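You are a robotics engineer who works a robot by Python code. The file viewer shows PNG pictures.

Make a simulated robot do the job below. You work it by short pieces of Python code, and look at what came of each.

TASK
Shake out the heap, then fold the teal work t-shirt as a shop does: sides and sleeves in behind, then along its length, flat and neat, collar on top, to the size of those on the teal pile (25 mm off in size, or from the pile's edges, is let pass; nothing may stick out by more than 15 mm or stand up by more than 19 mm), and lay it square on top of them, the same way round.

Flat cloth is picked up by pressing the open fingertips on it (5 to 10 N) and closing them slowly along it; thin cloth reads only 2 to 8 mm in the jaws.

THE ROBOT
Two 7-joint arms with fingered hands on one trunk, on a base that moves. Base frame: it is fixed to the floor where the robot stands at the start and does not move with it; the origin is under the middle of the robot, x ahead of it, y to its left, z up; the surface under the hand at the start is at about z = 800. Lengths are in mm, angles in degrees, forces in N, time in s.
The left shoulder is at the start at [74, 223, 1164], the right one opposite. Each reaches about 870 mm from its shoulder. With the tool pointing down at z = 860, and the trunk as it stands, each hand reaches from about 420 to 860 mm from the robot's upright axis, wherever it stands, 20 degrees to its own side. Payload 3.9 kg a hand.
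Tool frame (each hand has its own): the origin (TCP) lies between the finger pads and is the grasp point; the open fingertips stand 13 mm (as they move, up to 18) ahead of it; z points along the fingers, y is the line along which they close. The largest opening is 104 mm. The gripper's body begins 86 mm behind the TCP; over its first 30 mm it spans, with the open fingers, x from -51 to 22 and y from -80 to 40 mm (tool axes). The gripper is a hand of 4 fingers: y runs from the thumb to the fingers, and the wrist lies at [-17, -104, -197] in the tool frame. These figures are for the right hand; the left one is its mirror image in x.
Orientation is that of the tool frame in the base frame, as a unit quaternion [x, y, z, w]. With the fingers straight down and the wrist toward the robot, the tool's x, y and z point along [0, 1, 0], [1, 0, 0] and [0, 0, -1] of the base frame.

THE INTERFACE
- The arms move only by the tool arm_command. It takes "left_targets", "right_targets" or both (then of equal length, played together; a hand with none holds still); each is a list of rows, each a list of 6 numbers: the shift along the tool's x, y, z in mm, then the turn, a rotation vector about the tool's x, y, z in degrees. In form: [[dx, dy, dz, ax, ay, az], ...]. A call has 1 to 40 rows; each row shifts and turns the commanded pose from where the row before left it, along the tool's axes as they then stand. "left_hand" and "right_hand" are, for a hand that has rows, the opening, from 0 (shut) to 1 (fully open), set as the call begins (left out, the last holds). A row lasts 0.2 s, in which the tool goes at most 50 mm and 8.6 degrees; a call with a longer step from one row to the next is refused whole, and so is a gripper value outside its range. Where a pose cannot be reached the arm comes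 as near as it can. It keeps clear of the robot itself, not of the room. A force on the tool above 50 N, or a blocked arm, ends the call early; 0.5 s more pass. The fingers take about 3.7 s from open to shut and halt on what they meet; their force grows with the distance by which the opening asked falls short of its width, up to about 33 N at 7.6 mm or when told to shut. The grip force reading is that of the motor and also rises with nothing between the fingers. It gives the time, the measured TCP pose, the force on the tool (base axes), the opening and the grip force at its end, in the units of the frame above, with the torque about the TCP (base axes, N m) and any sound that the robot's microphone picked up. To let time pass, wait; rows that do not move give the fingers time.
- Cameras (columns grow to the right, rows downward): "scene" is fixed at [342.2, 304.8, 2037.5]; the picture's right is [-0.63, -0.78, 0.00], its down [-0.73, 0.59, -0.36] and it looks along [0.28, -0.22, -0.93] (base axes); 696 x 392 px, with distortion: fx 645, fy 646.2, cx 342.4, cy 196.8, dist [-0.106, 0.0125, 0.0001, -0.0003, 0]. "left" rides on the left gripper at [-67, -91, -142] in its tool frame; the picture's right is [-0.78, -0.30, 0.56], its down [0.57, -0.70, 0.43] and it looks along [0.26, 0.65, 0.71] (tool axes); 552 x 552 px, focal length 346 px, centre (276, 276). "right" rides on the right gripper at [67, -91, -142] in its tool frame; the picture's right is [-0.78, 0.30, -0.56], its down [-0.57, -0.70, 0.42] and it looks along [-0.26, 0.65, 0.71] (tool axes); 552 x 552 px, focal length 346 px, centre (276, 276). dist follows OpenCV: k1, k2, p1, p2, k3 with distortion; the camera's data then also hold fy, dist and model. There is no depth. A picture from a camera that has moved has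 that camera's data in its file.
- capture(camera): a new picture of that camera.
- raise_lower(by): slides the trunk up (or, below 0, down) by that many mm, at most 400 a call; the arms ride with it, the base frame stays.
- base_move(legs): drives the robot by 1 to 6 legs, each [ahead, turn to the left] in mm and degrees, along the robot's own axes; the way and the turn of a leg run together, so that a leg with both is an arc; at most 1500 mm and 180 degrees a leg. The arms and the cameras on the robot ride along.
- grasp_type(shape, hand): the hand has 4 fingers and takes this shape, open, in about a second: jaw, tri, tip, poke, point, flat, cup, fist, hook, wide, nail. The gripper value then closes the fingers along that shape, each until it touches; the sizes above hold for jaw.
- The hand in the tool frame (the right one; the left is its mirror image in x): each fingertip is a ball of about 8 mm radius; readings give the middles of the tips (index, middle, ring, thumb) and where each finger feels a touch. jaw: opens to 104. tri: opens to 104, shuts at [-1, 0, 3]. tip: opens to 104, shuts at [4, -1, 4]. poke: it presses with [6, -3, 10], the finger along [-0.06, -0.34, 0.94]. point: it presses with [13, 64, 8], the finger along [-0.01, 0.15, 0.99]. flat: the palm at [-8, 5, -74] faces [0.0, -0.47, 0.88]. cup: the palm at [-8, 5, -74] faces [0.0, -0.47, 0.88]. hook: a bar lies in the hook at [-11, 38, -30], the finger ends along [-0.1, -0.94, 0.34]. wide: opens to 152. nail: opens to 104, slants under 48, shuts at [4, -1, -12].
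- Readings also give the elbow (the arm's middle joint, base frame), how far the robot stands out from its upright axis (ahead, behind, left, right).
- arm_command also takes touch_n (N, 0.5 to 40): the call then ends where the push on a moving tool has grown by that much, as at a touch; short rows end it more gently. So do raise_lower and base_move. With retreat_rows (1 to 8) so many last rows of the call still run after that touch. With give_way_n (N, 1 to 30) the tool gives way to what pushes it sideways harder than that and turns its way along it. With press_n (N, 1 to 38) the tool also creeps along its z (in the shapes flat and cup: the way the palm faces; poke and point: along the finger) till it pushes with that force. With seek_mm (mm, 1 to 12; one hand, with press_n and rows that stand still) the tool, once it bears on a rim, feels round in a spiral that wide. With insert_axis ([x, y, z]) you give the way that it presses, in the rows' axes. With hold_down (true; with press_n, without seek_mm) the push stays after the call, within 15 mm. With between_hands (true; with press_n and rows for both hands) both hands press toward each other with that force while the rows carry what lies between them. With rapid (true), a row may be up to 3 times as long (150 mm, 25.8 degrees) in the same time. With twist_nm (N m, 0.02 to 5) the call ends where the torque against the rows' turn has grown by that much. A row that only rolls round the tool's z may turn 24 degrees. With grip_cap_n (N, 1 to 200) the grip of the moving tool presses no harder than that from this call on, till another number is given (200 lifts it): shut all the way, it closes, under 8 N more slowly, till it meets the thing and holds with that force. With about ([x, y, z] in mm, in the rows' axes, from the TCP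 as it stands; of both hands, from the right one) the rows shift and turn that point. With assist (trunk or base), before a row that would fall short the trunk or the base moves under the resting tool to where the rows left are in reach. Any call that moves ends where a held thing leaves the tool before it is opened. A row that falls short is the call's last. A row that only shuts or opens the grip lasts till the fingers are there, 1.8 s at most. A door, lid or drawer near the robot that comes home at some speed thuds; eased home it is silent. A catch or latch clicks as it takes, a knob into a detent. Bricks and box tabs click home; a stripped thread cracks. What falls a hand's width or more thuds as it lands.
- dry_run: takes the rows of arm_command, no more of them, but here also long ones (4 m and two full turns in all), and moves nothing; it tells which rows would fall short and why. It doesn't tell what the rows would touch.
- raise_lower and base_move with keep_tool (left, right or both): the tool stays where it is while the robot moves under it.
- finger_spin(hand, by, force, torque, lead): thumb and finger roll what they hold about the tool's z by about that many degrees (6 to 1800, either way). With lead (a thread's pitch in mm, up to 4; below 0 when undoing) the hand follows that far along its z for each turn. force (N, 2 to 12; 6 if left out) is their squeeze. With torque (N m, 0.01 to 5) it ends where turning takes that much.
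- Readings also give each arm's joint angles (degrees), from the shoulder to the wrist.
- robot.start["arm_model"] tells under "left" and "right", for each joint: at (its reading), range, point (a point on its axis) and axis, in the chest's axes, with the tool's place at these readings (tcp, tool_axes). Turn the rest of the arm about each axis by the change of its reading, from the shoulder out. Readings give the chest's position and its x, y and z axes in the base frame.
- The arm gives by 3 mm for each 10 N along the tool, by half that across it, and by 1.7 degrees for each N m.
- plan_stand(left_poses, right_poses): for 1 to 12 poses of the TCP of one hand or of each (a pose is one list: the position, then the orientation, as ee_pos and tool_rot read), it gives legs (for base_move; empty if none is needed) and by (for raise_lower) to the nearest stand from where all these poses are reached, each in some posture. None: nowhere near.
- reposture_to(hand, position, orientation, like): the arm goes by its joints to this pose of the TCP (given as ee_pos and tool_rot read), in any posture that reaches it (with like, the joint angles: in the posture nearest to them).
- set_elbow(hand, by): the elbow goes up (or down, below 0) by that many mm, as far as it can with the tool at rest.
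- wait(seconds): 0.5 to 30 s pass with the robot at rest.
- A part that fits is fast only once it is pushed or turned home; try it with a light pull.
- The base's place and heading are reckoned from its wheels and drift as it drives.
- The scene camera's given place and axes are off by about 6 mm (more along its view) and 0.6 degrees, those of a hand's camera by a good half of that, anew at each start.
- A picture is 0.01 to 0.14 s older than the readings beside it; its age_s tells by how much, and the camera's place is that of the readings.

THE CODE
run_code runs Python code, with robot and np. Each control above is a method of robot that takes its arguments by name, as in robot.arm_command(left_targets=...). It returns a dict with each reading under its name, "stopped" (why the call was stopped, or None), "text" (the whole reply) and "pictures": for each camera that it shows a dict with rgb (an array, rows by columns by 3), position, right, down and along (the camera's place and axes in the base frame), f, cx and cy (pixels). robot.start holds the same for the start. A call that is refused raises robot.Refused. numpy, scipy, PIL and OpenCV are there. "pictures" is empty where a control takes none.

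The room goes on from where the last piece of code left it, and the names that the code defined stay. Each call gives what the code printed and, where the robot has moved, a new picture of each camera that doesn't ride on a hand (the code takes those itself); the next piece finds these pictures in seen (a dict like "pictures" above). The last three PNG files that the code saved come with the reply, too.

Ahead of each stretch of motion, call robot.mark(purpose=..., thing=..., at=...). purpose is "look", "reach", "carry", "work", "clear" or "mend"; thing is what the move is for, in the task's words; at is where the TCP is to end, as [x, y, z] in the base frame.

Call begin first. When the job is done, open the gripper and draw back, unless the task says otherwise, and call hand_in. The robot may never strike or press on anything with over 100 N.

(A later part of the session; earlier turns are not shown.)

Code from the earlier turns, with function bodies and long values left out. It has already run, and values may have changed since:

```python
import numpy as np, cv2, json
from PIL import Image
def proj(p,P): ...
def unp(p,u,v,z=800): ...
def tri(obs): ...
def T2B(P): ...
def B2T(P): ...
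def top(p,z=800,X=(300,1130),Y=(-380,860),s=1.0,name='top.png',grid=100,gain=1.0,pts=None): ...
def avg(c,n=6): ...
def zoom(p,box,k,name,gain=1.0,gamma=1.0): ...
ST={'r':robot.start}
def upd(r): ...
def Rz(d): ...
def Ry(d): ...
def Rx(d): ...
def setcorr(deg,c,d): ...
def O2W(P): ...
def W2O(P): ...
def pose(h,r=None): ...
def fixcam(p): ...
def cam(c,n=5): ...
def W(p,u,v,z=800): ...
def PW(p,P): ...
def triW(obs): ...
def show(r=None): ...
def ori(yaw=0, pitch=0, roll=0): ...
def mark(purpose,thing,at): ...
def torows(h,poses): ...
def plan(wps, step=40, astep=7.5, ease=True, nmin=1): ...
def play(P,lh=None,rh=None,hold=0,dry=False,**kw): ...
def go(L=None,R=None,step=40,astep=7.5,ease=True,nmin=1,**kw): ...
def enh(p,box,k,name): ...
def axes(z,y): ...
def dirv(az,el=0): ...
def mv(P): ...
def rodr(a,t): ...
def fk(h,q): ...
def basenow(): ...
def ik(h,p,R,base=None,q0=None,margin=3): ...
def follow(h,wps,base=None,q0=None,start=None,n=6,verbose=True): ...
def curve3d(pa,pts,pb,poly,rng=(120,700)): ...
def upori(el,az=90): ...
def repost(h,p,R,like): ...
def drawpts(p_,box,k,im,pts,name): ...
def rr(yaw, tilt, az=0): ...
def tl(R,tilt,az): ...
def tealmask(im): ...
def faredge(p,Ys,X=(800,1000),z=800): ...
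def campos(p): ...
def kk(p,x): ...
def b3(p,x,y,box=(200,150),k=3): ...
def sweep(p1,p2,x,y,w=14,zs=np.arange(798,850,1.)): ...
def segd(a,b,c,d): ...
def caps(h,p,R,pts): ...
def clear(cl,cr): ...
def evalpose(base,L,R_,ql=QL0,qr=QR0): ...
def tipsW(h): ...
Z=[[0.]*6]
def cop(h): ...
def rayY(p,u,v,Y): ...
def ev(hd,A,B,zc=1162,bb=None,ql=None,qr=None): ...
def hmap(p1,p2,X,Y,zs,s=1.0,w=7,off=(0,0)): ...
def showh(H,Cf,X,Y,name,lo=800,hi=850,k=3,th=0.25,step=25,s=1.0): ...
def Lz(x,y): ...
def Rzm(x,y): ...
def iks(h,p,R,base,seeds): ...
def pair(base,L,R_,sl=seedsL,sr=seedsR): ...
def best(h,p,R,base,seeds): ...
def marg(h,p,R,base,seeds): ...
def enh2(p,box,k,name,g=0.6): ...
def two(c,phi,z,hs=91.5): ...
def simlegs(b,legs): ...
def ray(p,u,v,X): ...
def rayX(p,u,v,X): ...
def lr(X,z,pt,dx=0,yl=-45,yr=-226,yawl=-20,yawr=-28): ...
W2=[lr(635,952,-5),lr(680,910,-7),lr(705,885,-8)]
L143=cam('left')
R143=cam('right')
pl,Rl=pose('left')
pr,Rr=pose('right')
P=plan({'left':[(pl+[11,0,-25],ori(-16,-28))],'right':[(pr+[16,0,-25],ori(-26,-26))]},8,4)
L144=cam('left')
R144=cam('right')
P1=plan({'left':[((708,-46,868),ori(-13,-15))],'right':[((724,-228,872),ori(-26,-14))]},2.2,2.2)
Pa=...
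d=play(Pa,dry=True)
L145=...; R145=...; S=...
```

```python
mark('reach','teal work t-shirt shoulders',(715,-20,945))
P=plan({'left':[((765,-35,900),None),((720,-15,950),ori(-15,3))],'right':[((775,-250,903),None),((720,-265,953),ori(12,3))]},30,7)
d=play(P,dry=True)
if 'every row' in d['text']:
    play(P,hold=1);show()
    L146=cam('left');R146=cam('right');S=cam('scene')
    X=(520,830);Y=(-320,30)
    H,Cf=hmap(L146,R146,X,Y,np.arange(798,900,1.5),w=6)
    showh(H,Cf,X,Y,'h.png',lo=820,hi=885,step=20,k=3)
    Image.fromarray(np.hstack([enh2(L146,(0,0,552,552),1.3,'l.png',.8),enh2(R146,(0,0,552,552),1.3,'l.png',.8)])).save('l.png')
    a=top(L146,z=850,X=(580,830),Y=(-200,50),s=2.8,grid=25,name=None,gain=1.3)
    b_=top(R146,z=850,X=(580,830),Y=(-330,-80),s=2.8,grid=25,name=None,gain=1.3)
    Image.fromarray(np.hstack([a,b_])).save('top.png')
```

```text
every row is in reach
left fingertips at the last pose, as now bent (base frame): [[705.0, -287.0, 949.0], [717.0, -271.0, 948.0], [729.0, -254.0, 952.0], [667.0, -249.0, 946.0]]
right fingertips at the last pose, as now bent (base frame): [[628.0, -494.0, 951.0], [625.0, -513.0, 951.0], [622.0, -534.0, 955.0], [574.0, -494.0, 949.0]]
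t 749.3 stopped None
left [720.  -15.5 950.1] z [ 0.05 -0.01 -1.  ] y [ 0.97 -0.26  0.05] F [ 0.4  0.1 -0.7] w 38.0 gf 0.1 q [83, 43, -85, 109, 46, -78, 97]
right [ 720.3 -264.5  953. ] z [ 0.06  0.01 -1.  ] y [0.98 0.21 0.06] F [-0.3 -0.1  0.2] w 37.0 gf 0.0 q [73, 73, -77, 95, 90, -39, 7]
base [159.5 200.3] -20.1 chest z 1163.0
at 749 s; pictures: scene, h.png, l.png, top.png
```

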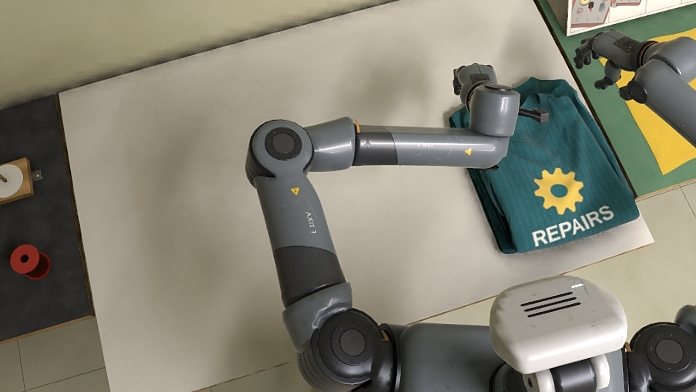

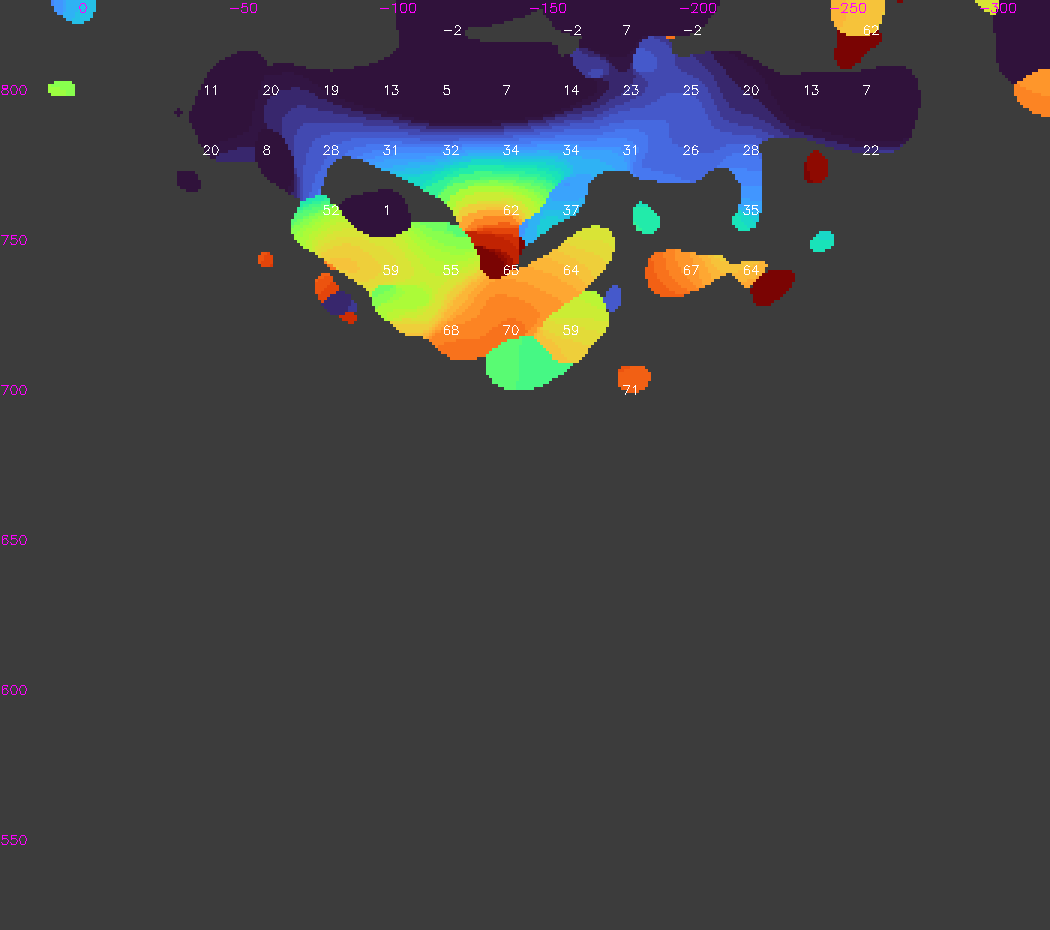

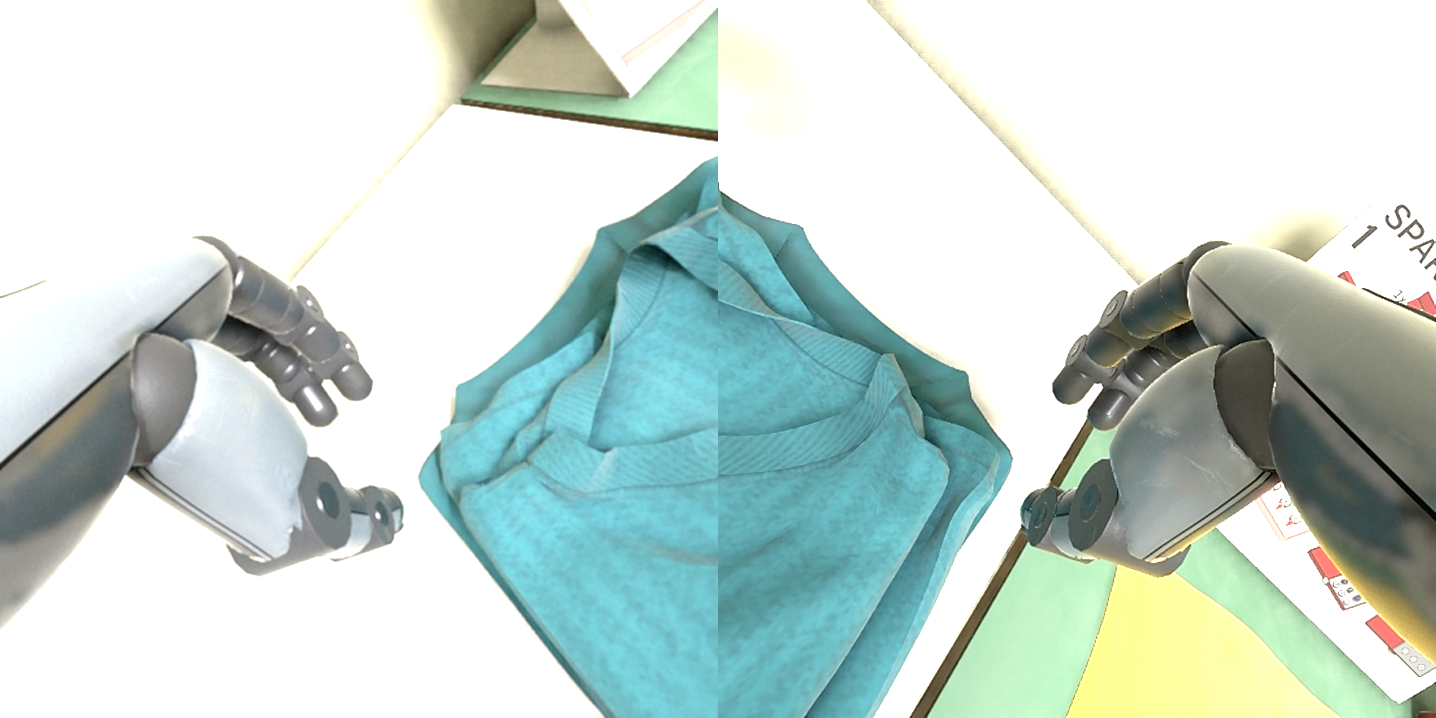

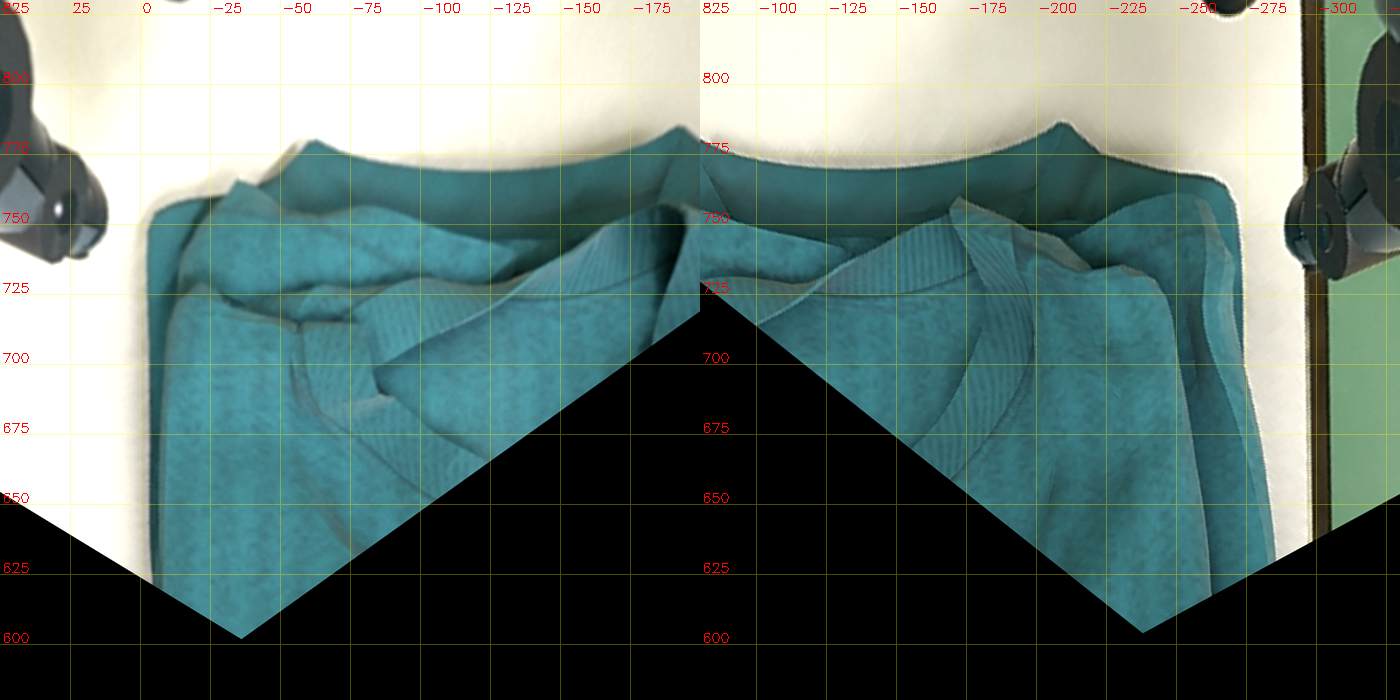

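```python
X=(660,800);Y=(-130,20)
H,Cf=hmap(L145,L146,X,Y,np.arange(815,890,1.0),w=3.5,s=1.5)
showh(H,Cf,X,Y,'h1.png',lo=820,hi=880,step=10,k=4,s=1.5)
X=(660,800);Y=(-300,-150)
H,Cf=hmap(R145,R146,X,Y,np.arange(815,890,1.0),w=3.5,s=1.5)
showh(H,Cf,X,Y,'h2.png',lo=820,hi=880,step=10,k=4,s=1.5)
a=enh2(L145,(260,260,480,480),3.2,'l.png',.9);b_=enh2(R145,(110,330,330,550),3.2,'l.png',.9)
c=enh2(L146,(300,250,520,470),3.2,'l.png',.9);d=enh2(R146,(40,240,260,460),3.2,'l.png',.9)
Image.fromarray(np.vstack([np.hstack([a,b_]),np.hstack([c,d])])).save('l.png')
```

```text
at 749 s; pictures: h1.png, h2.png, l.png
```

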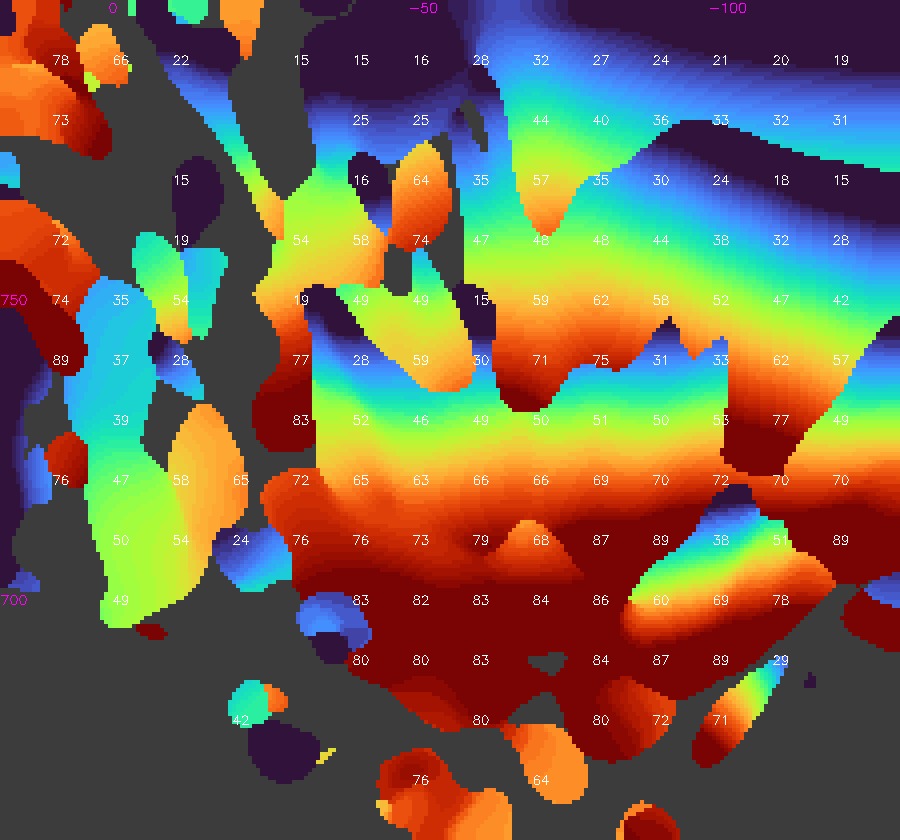

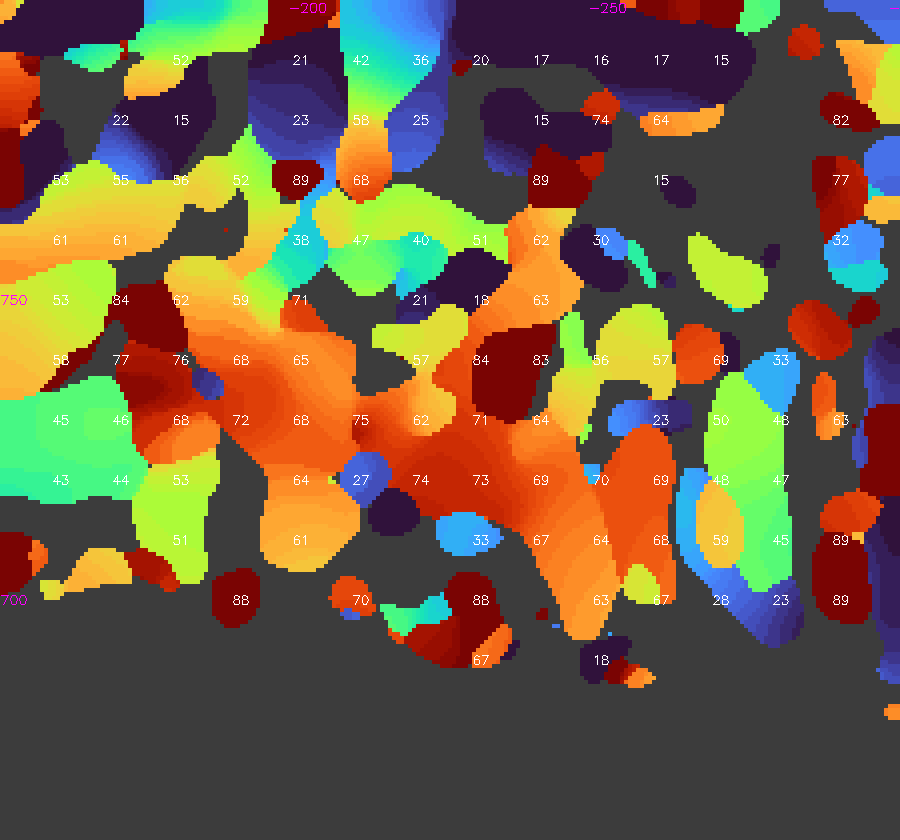

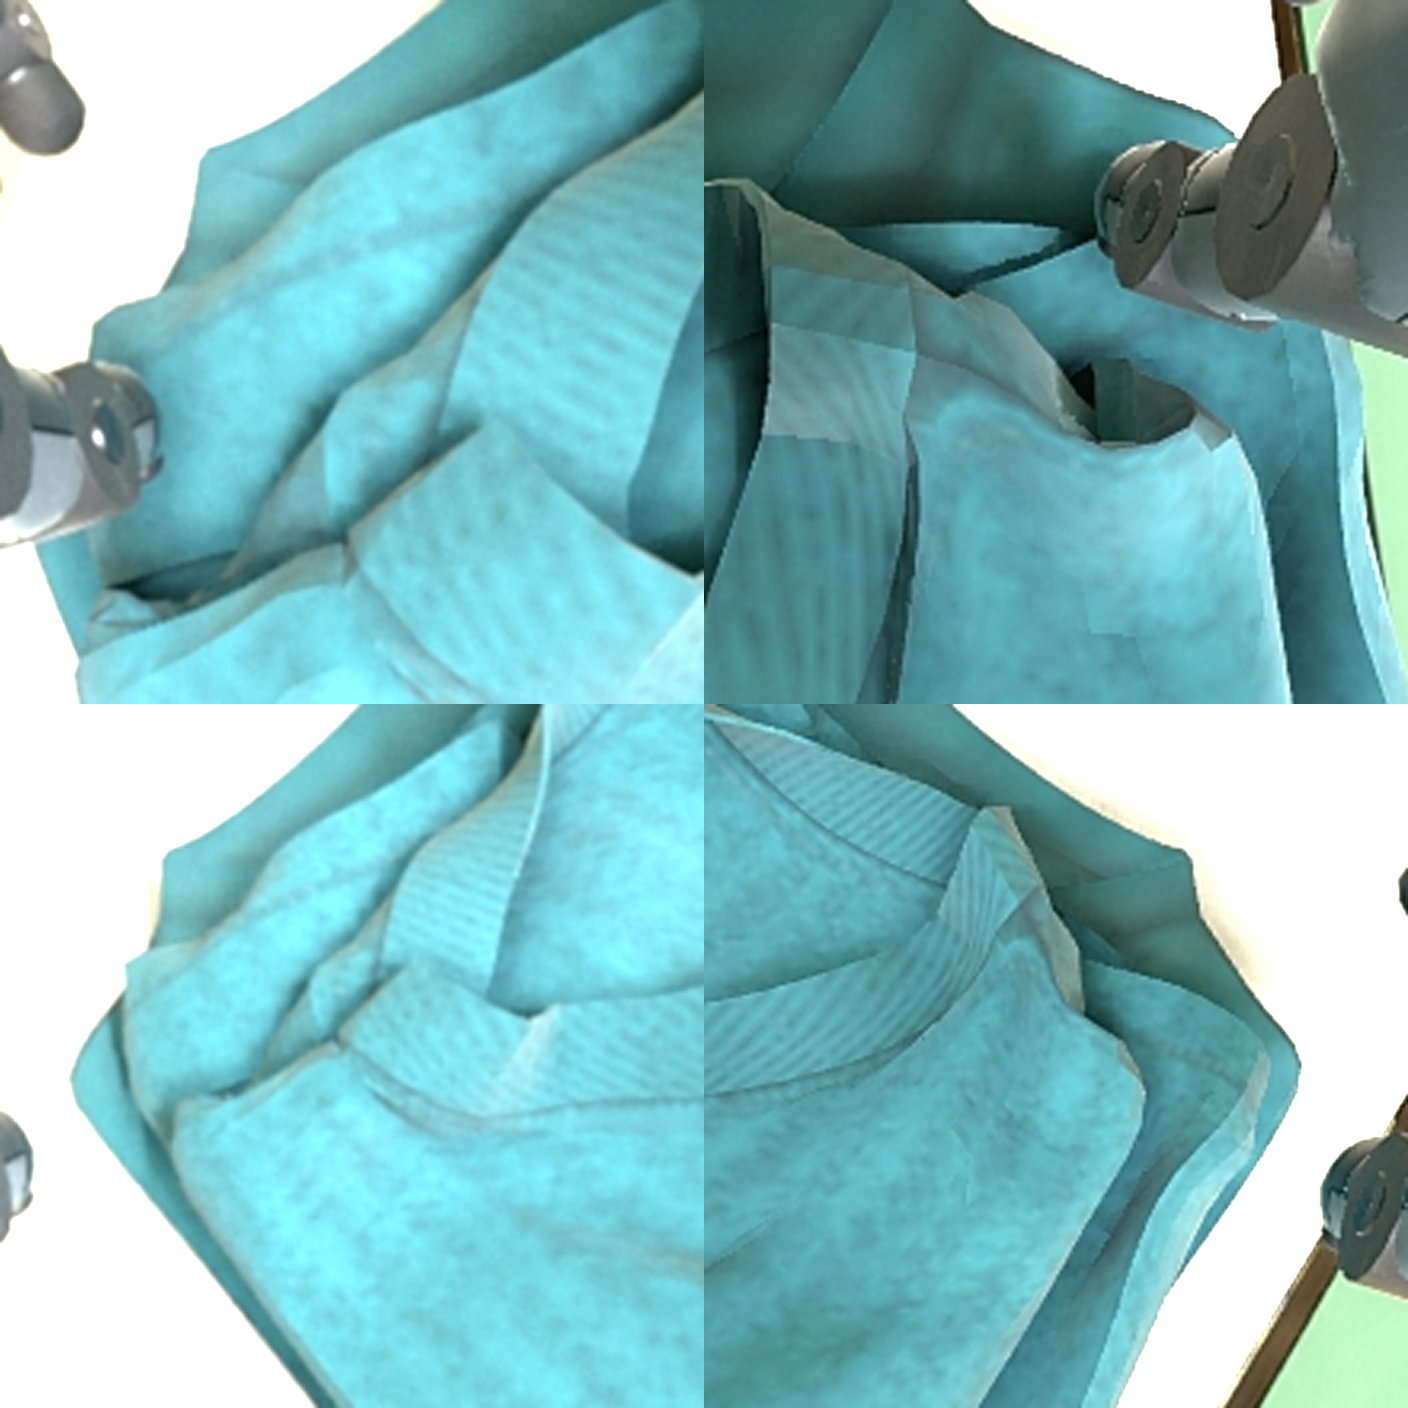

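```python
for n,a,b_ in[('L junction',(367.8,429.7),(404.7,355.9)),('L tip',(412.2,392.8),(428.1,330.6)),('L corner',(289.7,446.6),(355.6,375)),('L hem corner',(289.7,361.6),(340,331.3)),('pile L tip',(324,307),(352,299))]:
    print(n,triW([(L145,*a),(L146,*b_)]))
for n,a,b_ in[('R tip',(123.8,386.9),(129.4,272.5)),('R corner',(274.4,465.9),(177.2,362.2)),('R junction',(175.3,420.6),(145,296.6)),('R hem corner',(303,432),(214,349)),('pile R tip',((945-718)/1.3,406/1.3),((967-718)/1.3,374/1.3))]:
    print(n,triW([(R145,*a),(R146,*b_)]))
print('R tip LR',triW([(L146,637/1.3,246/1.3),(R146,129.4,272.5)]))
print('pile R tip LR',triW([(L146,598/1.3,230/1.3),(R146,(967-718)/1.3,374/1.3)]))
print('pile L tip LR',triW([(L146,457/1.3,388/1.3),(R146,(803-718)/1.3,228/1.3)]))
top(S,z=850,X=(380,850),Y=(-350,60),s=2.2,grid=50,name='top2.png',gain=1.7)
```

```text
L junction (array([701.6, -55.8, 876.6]), [array([0.5, 0.4]), array([-0.3, -0.2])])
L tip (array([700. , -76.2, 881.6]), [array([-0.1, -0. ]), array([-0., -0.])])
L corner (array([716.3, -25. , 874.6]), [array([0.1, 0.2]), array([-0.1, -0.1])])
L hem corner (array([760.4, -35.8, 856. ]), [array([0.1, 0.3]), array([-0.1, -0.2])])
pile L tip (array([802.1, -62.3, 817.6]), [array([0.4, 1.9]), array([-0.5, -1.3])])
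R tip (array([ 749.7, -174.2,  864.1]), [array([-4.6,  4.8]), array([ 3.3, -0.5])])
R corner (array([ 722.3, -241.4,  864.9]), [array([-0.5,  0.9]), array([ 0.6, -0.2])])
R junction (array([ 738.7, -194.1,  870.3]), [array([-0.4,  0.5]), array([ 0.3, -0.1])])
R hem corner (array([ 736.5, -251.3,  879.1]), [array([ 4.5, -6.7]), array([-4.8,  1.7])])
pile R tip (array([ 812.4, -210. ,  815.6]), [array([-0.9,  1.2]), array([ 0.9, -0.4])])
R tip LR (array([ 740.3, -175.6,  876. ]), [array([-0.1, -0.1]), array([-0. ,  0.1])])
pile R tip LR (array([ 808. , -209.8,  819.2]), [array([-0.6, -0.4]), array([-0.4,  0.4])])
pile L tip LR (array([803.1, -61.8, 816.4]), [array([-0.6, -0.5]), array([-0.6,  0.5])])
at 749 s; pictures: top2.png
```

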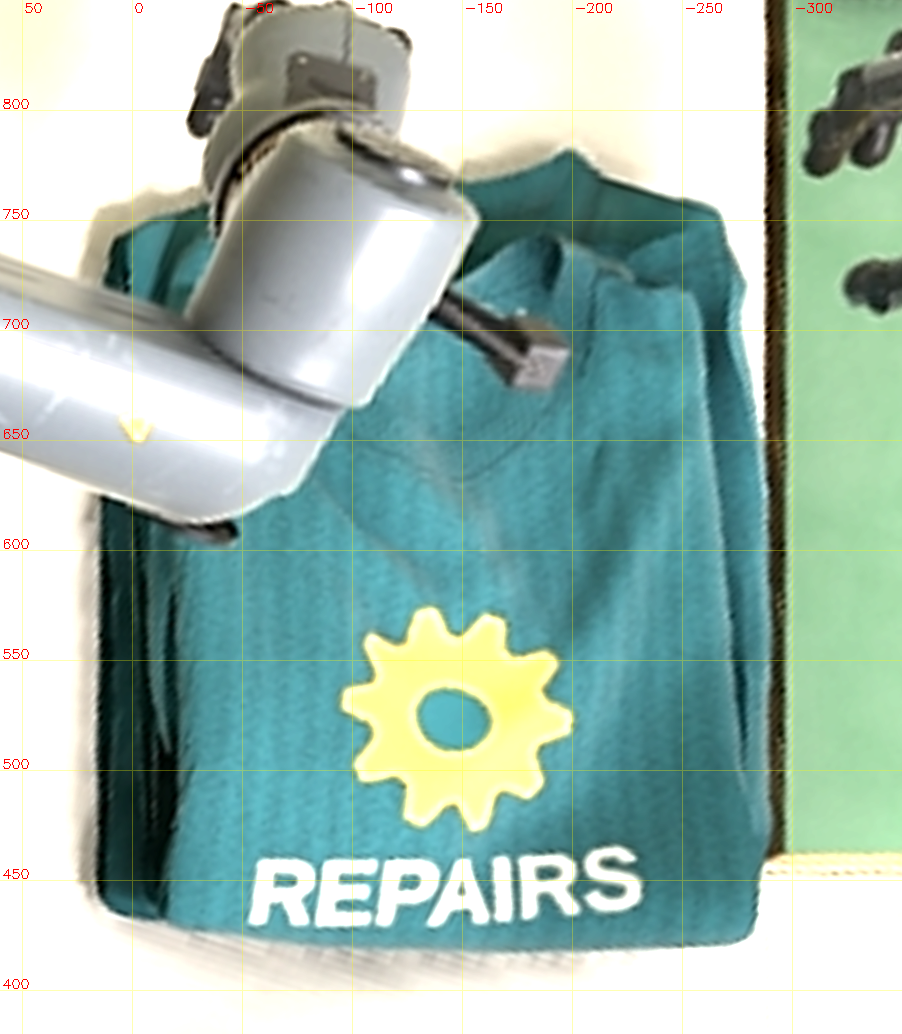

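```python
RLs=ori(-22,-3);RRs=ori(-10,-3)
mark('reach','teal work t-shirt shoulders',(709,-41,864))
P=plan({'left':[((710,-39,900),RLs),((709,-41,864),RLs)],'right':[((726,-228,902),RRs),((726,-224,863),RRs)]},22,6)
d=play(P,dry=True)
if 'every row' in d['text']:
    play(P,hold=1);show();print(tipsW('left').round(),tipsW('right').round())
    L147=cam('left');R147=cam('right')
    Image.fromarray(np.hstack([enh2(L147,(130,150,552,500),1.7,'l.png',.8),enh2(R147,(0,150,422,500),1.7,'l.png',.8)])).save('l.png')
```

```text
every row is in reach
left fingertips at the last pose, as now bent (base frame): [[682.0, -309.0, 860.0], [696.0, -294.0, 859.0], [710.0, -279.0, 863.0], [650.0, -266.0, 863.0]]
right fingertips at the last pose, as now bent (base frame): [[647.0, -468.0, 858.0], [636.0, -485.0, 858.0], [627.0, -504.0, 862.0], [597.0, -449.0, 862.0]]
t 752.0 stopped None
left [708.9 -41.  864.1] z [-0.05  0.02 -1.  ] y [ 0.93 -0.37 -0.05] F [ 0.1  0.  -0.1] w 38.0 gf 0.0 q [78, 36, -90, 99, 45, -68, 92]
right [ 725.4 -225.3  864. ] z [-0.06  0.01 -1.  ] y [ 0.98 -0.17 -0.06] F [-0.1 -0.3  0.6] w 37.0 gf 0.1 q [70, 63, -85, 95, 59, -44, 52]
base [159.6 200.3] -20.1 chest z 1165.5
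[[730. -60. 860.]
 [737. -40. 859.]
 [746. -21. 863.]
 [683. -31. 863.]] [[ 752. -222.  858.]
 [ 749. -240.  858.]
 [ 747. -261.  862.]
 [ 698. -220.  862.]]
at 753 s; pictures: scene, l.png
```

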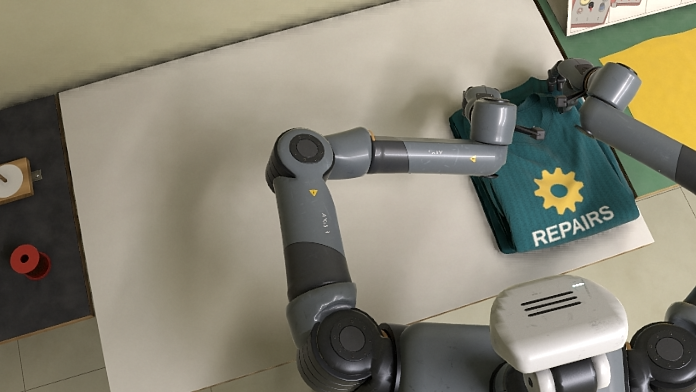

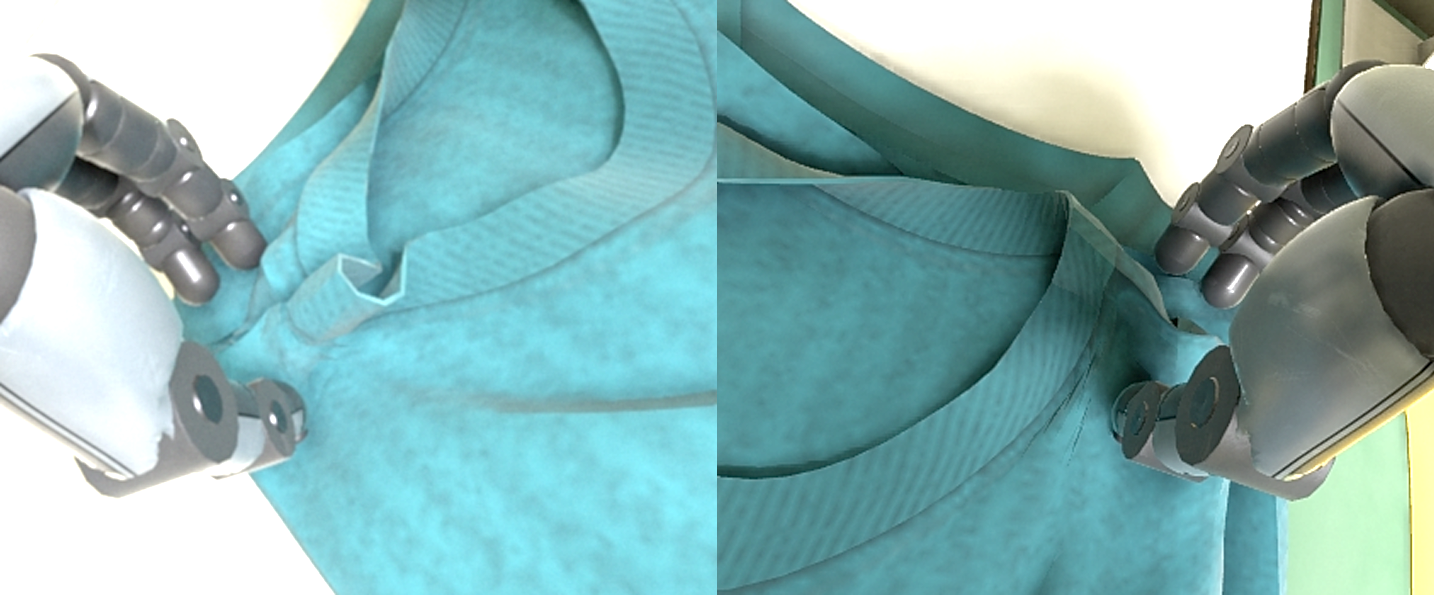

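```python
mark('work','teal work t-shirt shoulders',(765,-27,874))
r=upd(robot.arm_command(left_targets=[[0,0.4,0.4,0,0,0]]*7+Z*2,right_targets=[[0,0.4,0.2,0,0,0]]*7+Z*2,left_hand=0,right_hand=0));show();print(r['left_fingertips'],r['right_fingertips'])
go(L=[((733,-35,880),None)],R=[((744,-234,881),None)],step=9,hold=1);show();print(ST['r']['left_fingertips'],ST['r']['right_fingertips'])
L148=cam('left');R148=cam('right');S=cam('scene')
Image.fromarray(np.hstack([enh2(L148,(130,50,552,552),1.7,'l.png',.8),enh2(R148,(0,50,422,552),1.7,'l.png',.8)])).save('l.png')
top(S,z=850,X=(380,850),Y=(-350,60),s=2.2,grid=50,name='top2.png',gain=1.7)
```

```text
t 757.2 stopped None
left [710.6 -41.8 861.9] z [-0.05  0.02 -1.  ] y [ 0.93 -0.37 -0.05] F [-0.7 -0.4  1.2] w 0.0 gf 32.7 q [78, 35, -90, 98, 45, -68, 91]
right [ 729.  -224.9  862.7] z [-0.06  0.01 -1.  ] y [ 0.98 -0.17 -0.06] F [-1.1  0.2  1.5] w 0.0 gf 33.1 q [70, 62, -85, 93, 60, -44, 52]
base [159.5 200.3] -20.1 chest z 1165.4
[[-6.9, 5.0, 4.0], [10.8, 5.1, 5.7], [29.4, 1.1, -0.1], [0.8, -9.3, 4.6]] [[7.6, 2.4, 4.3], [-10.9, 4.6, 6.0], [-29.5, 0.6, 0.9], [-0.8, -8.7, 3.2]]
t 758.9 stopped None
left [733.9 -35.6 878.9] z [-0.05  0.02 -1.  ] y [ 0.93 -0.37 -0.05] F [-0.2 -0.9 -0.6] w 0.0 gf 32.7 q [79, 37, -88, 97, 47, -67, 88]
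right [ 743.9 -233.5  879.8] z [-0.06  0.01 -1.  ] y [ 0.98 -0.17 -0.06] F [-0.9  0.5  0.2] w 0.0 gf 33.0 q [73, 61, -85, 90, 64, -45, 48]
base [159.6 200.3] -20.1 chest z 1166.9
[[-6.9, 5.0, 4.0], [10.8, 5.1, 5.7], [29.4, 1.1, -0.1], [0.8, -9.3, 4.6]] [[7.6, 2.4, 4.3], [-10.9, 4.6, 6.0], [-28.5, 1.7, 0.3], [-0.8, -8.7, 3.2]]
at 763 s; pictures: scene, l.png, top2.png
```

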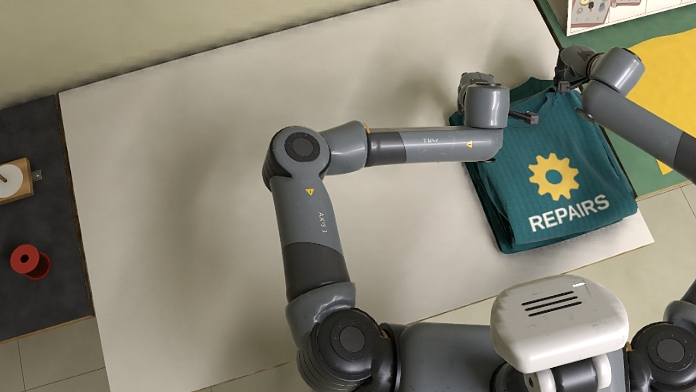

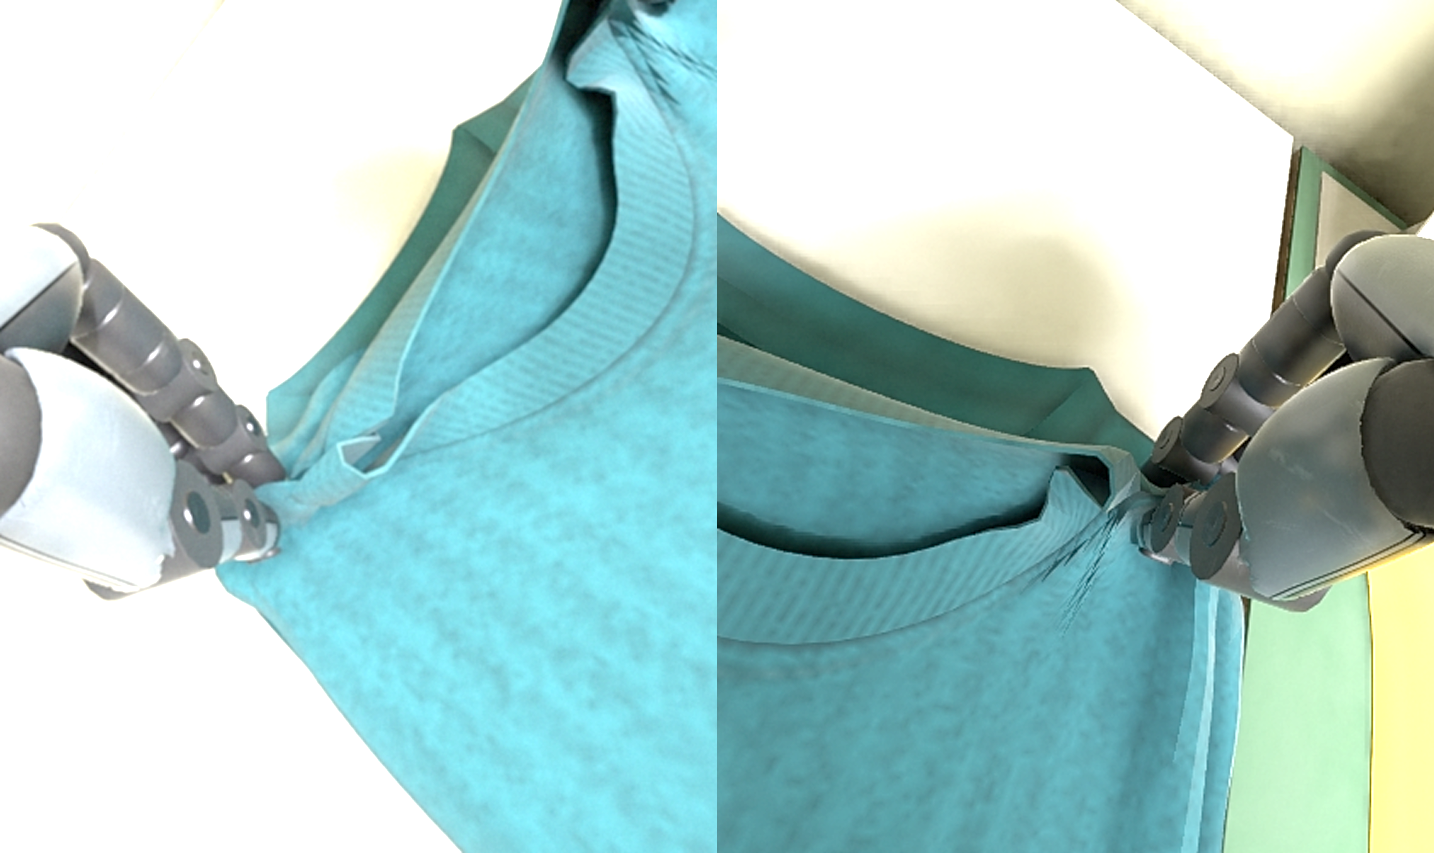

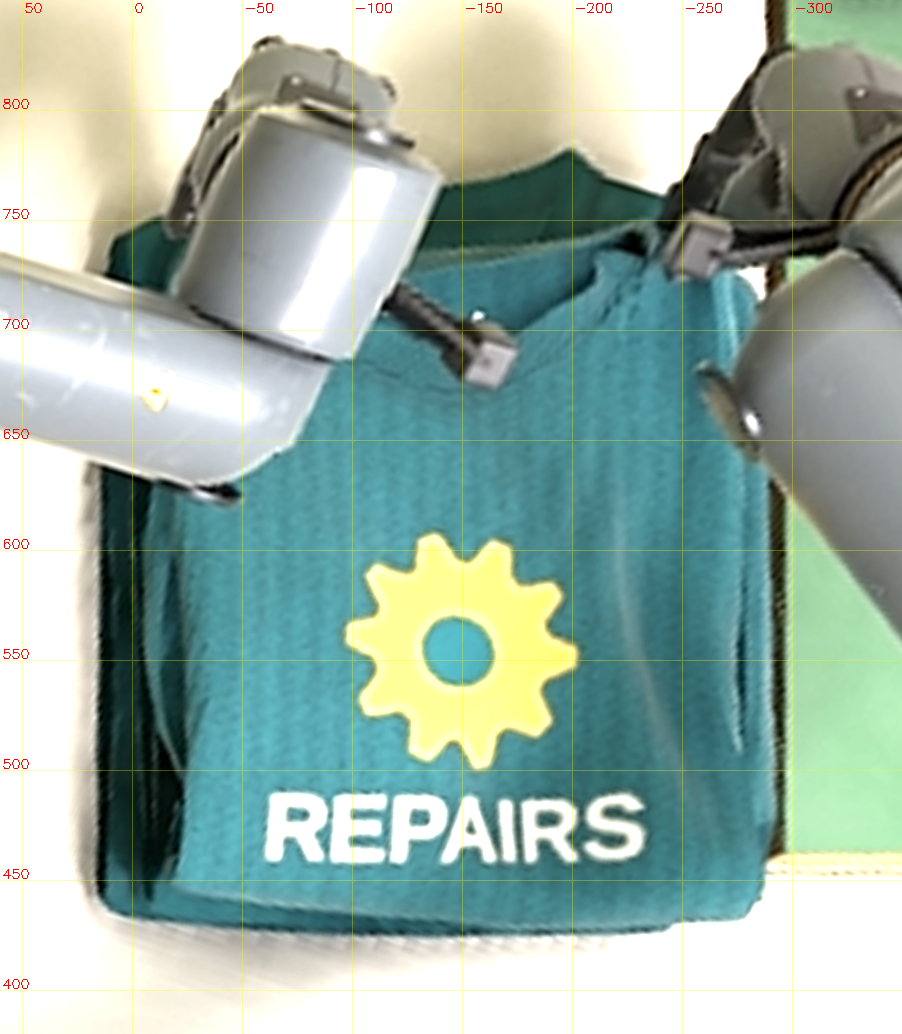

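```python
P=plan({'left':[((758,-41,873),ori(-22,-25))],'right':[((768,-236,874),ori(-12,-22))]},6,3.5)
d=play(P,dry=True)
if 'every row' in d['text']:
    play(P,hold=1);show();print(ST['r']['left_fingertips'],ST['r']['right_fingertips'])
    L149=cam('left');R149=cam('right');S=cam('scene')
    Image.fromarray(np.hstack([enh2(L149,(130,50,552,552),1.7,'l.png',.8),enh2(R149,(0,50,422,552),1.7,'l.png',.8)])).save('l.png')
    top(S,z=850,X=(380,850),Y=(-350,60),s=2.2,grid=50,name='top2.png',gain=1.7)
```

```text
every row is in reach
left fingertips at the last pose, as now bent (base frame): [[713.0, -309.0, 867.0], [725.0, -295.0, 865.0], [736.0, -281.0, 872.0], [709.0, -294.0, 873.0]]
right fingertips at the last pose, as now bent (base frame): [[659.0, -483.0, 870.0], [650.0, -499.0, 869.0], [639.0, -513.0, 874.0], [646.0, -484.0, 875.0]]
t 766.7 stopped None
left [757.9 -40.3 872.9] z [-0.39  0.16 -0.91] y [ 0.84 -0.35 -0.42] F [-0.2 -0.7 -0.7] w 0.0 gf 33.6 q [82, 25, -82, 68, 79, -72, 59]
right [ 767.3 -236.7  873.8] z [-0.36  0.08 -0.93] y [ 0.91 -0.19 -0.37] F [-0.4  0.3  0.4] w 0.0 gf 33.3 q [79, 40, -82, 56, 88, -64, 25]
base [159.5 200.3] -20.1 chest z 1165.1
[[-7.3, 4.2, 5.0], [10.4, 4.9, 4.7], [29.4, 1.1, -0.1], [0.8, -9.3, 4.6]] [[7.6, 2.4, 4.3], [-10.9, 4.6, 6.0], [-28.5, 1.7, 0.3], [-0.8, -8.7, 3.2]]
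at 771 s; pictures: scene, l.png, top2.png
```

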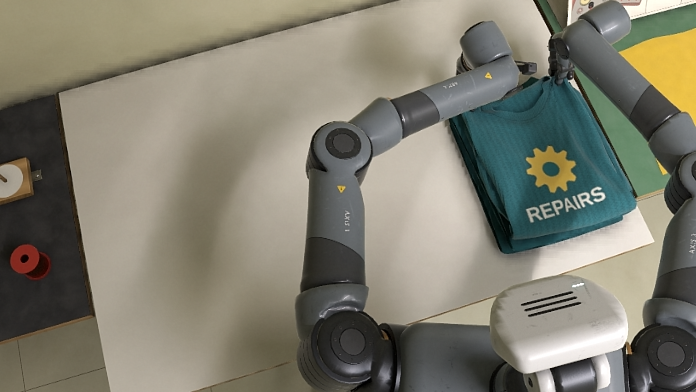

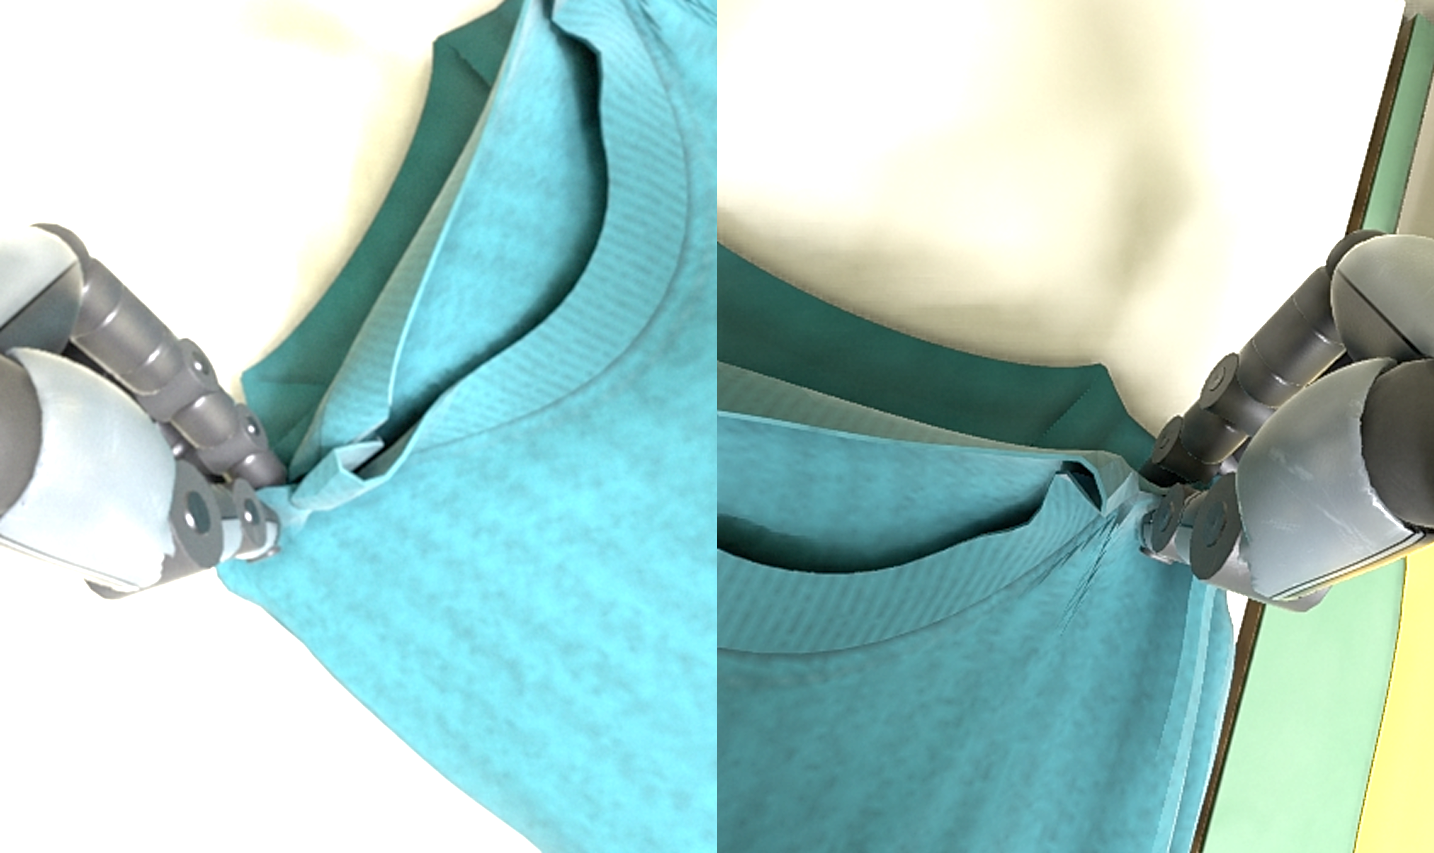

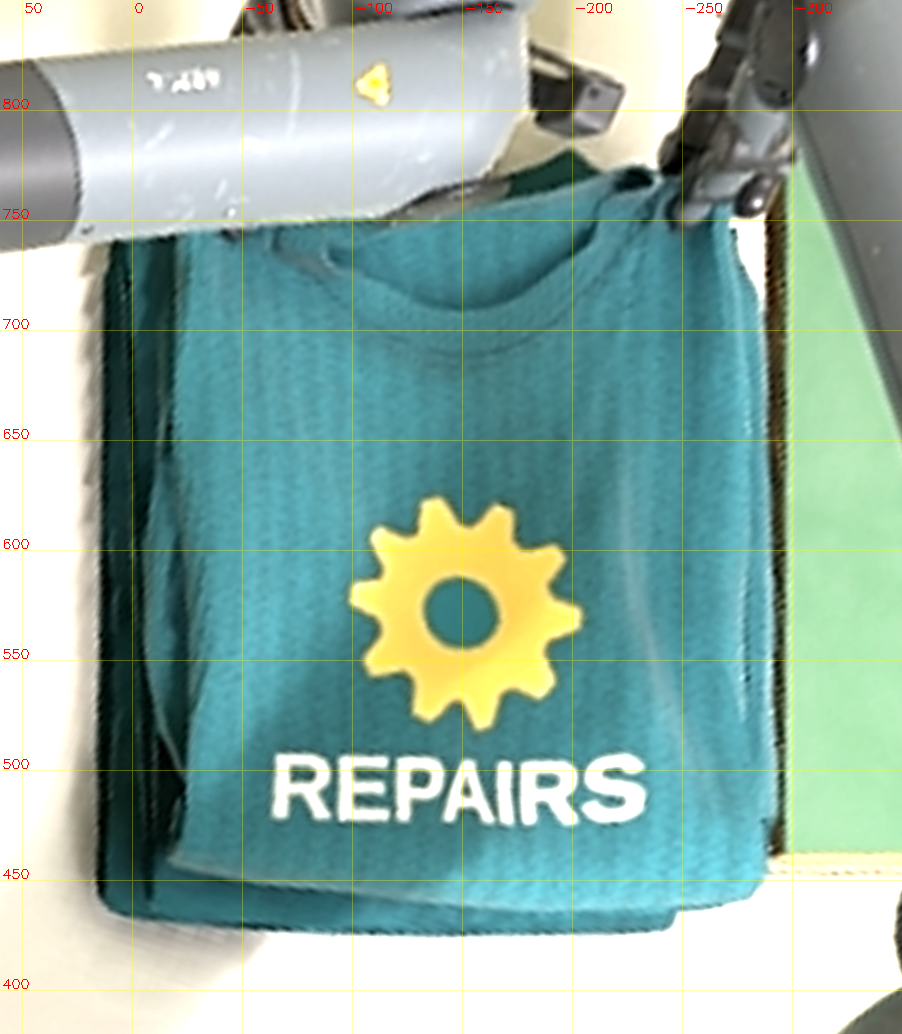

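```python
mark('clear','teal work t-shirt shoulders',(800,-42,868))
go(L=[((759,-44,868),None)],R=[((768,-233,870),None)],step=5,ease=False)
P1=plan({'left':[((770,-43,868),ori(-20,-14))],'right':[((779,-234,870),ori(-11,-12))]},2.2,2.2);print(len(P1['left']))
play(P1,lh=0.27,rh=0.27)
go(L=[((806,-42,866),ori(-16,4))],R=[((815,-236,868),ori(-8,4))],step=8,astep=4,hold=1);show()
L150=cam('left');R150=cam('right');S=cam('scene')
Image.fromarray(np.hstack([enh2(L150,(130,50,552,552),1.7,'l.png',.8),enh2(R150,(0,50,422,552),1.7,'l.png',.8)])).save('l.png')
top(S,z=850,X=(380,850),Y=(-350,60),s=2.2,grid=50,name='top2.png',gain=1.7)
```

```text
7
t 775.8 stopped None
left [806.  -42.4 866.5] z [ 0.07 -0.02 -1.  ] y [ 0.96 -0.28  0.07] F [ 0.2  0.2 -0.1] w 29.2 gf 0.0 q [79, 32, -92, 83, 41, -61, 91]
right [ 815.2 -235.   868.6] z [ 0.08 -0.02 -1.  ] y [ 0.99 -0.14  0.08] F [ 0.1 -0.4  0.6] w 28.3 gf 0.0 q [72, 49, -86, 73, 60, -36, 46]
base [159.5 200.3] -20.1 chest z 1166.4
at 776 s; pictures: scene, l.png, top2.png
```

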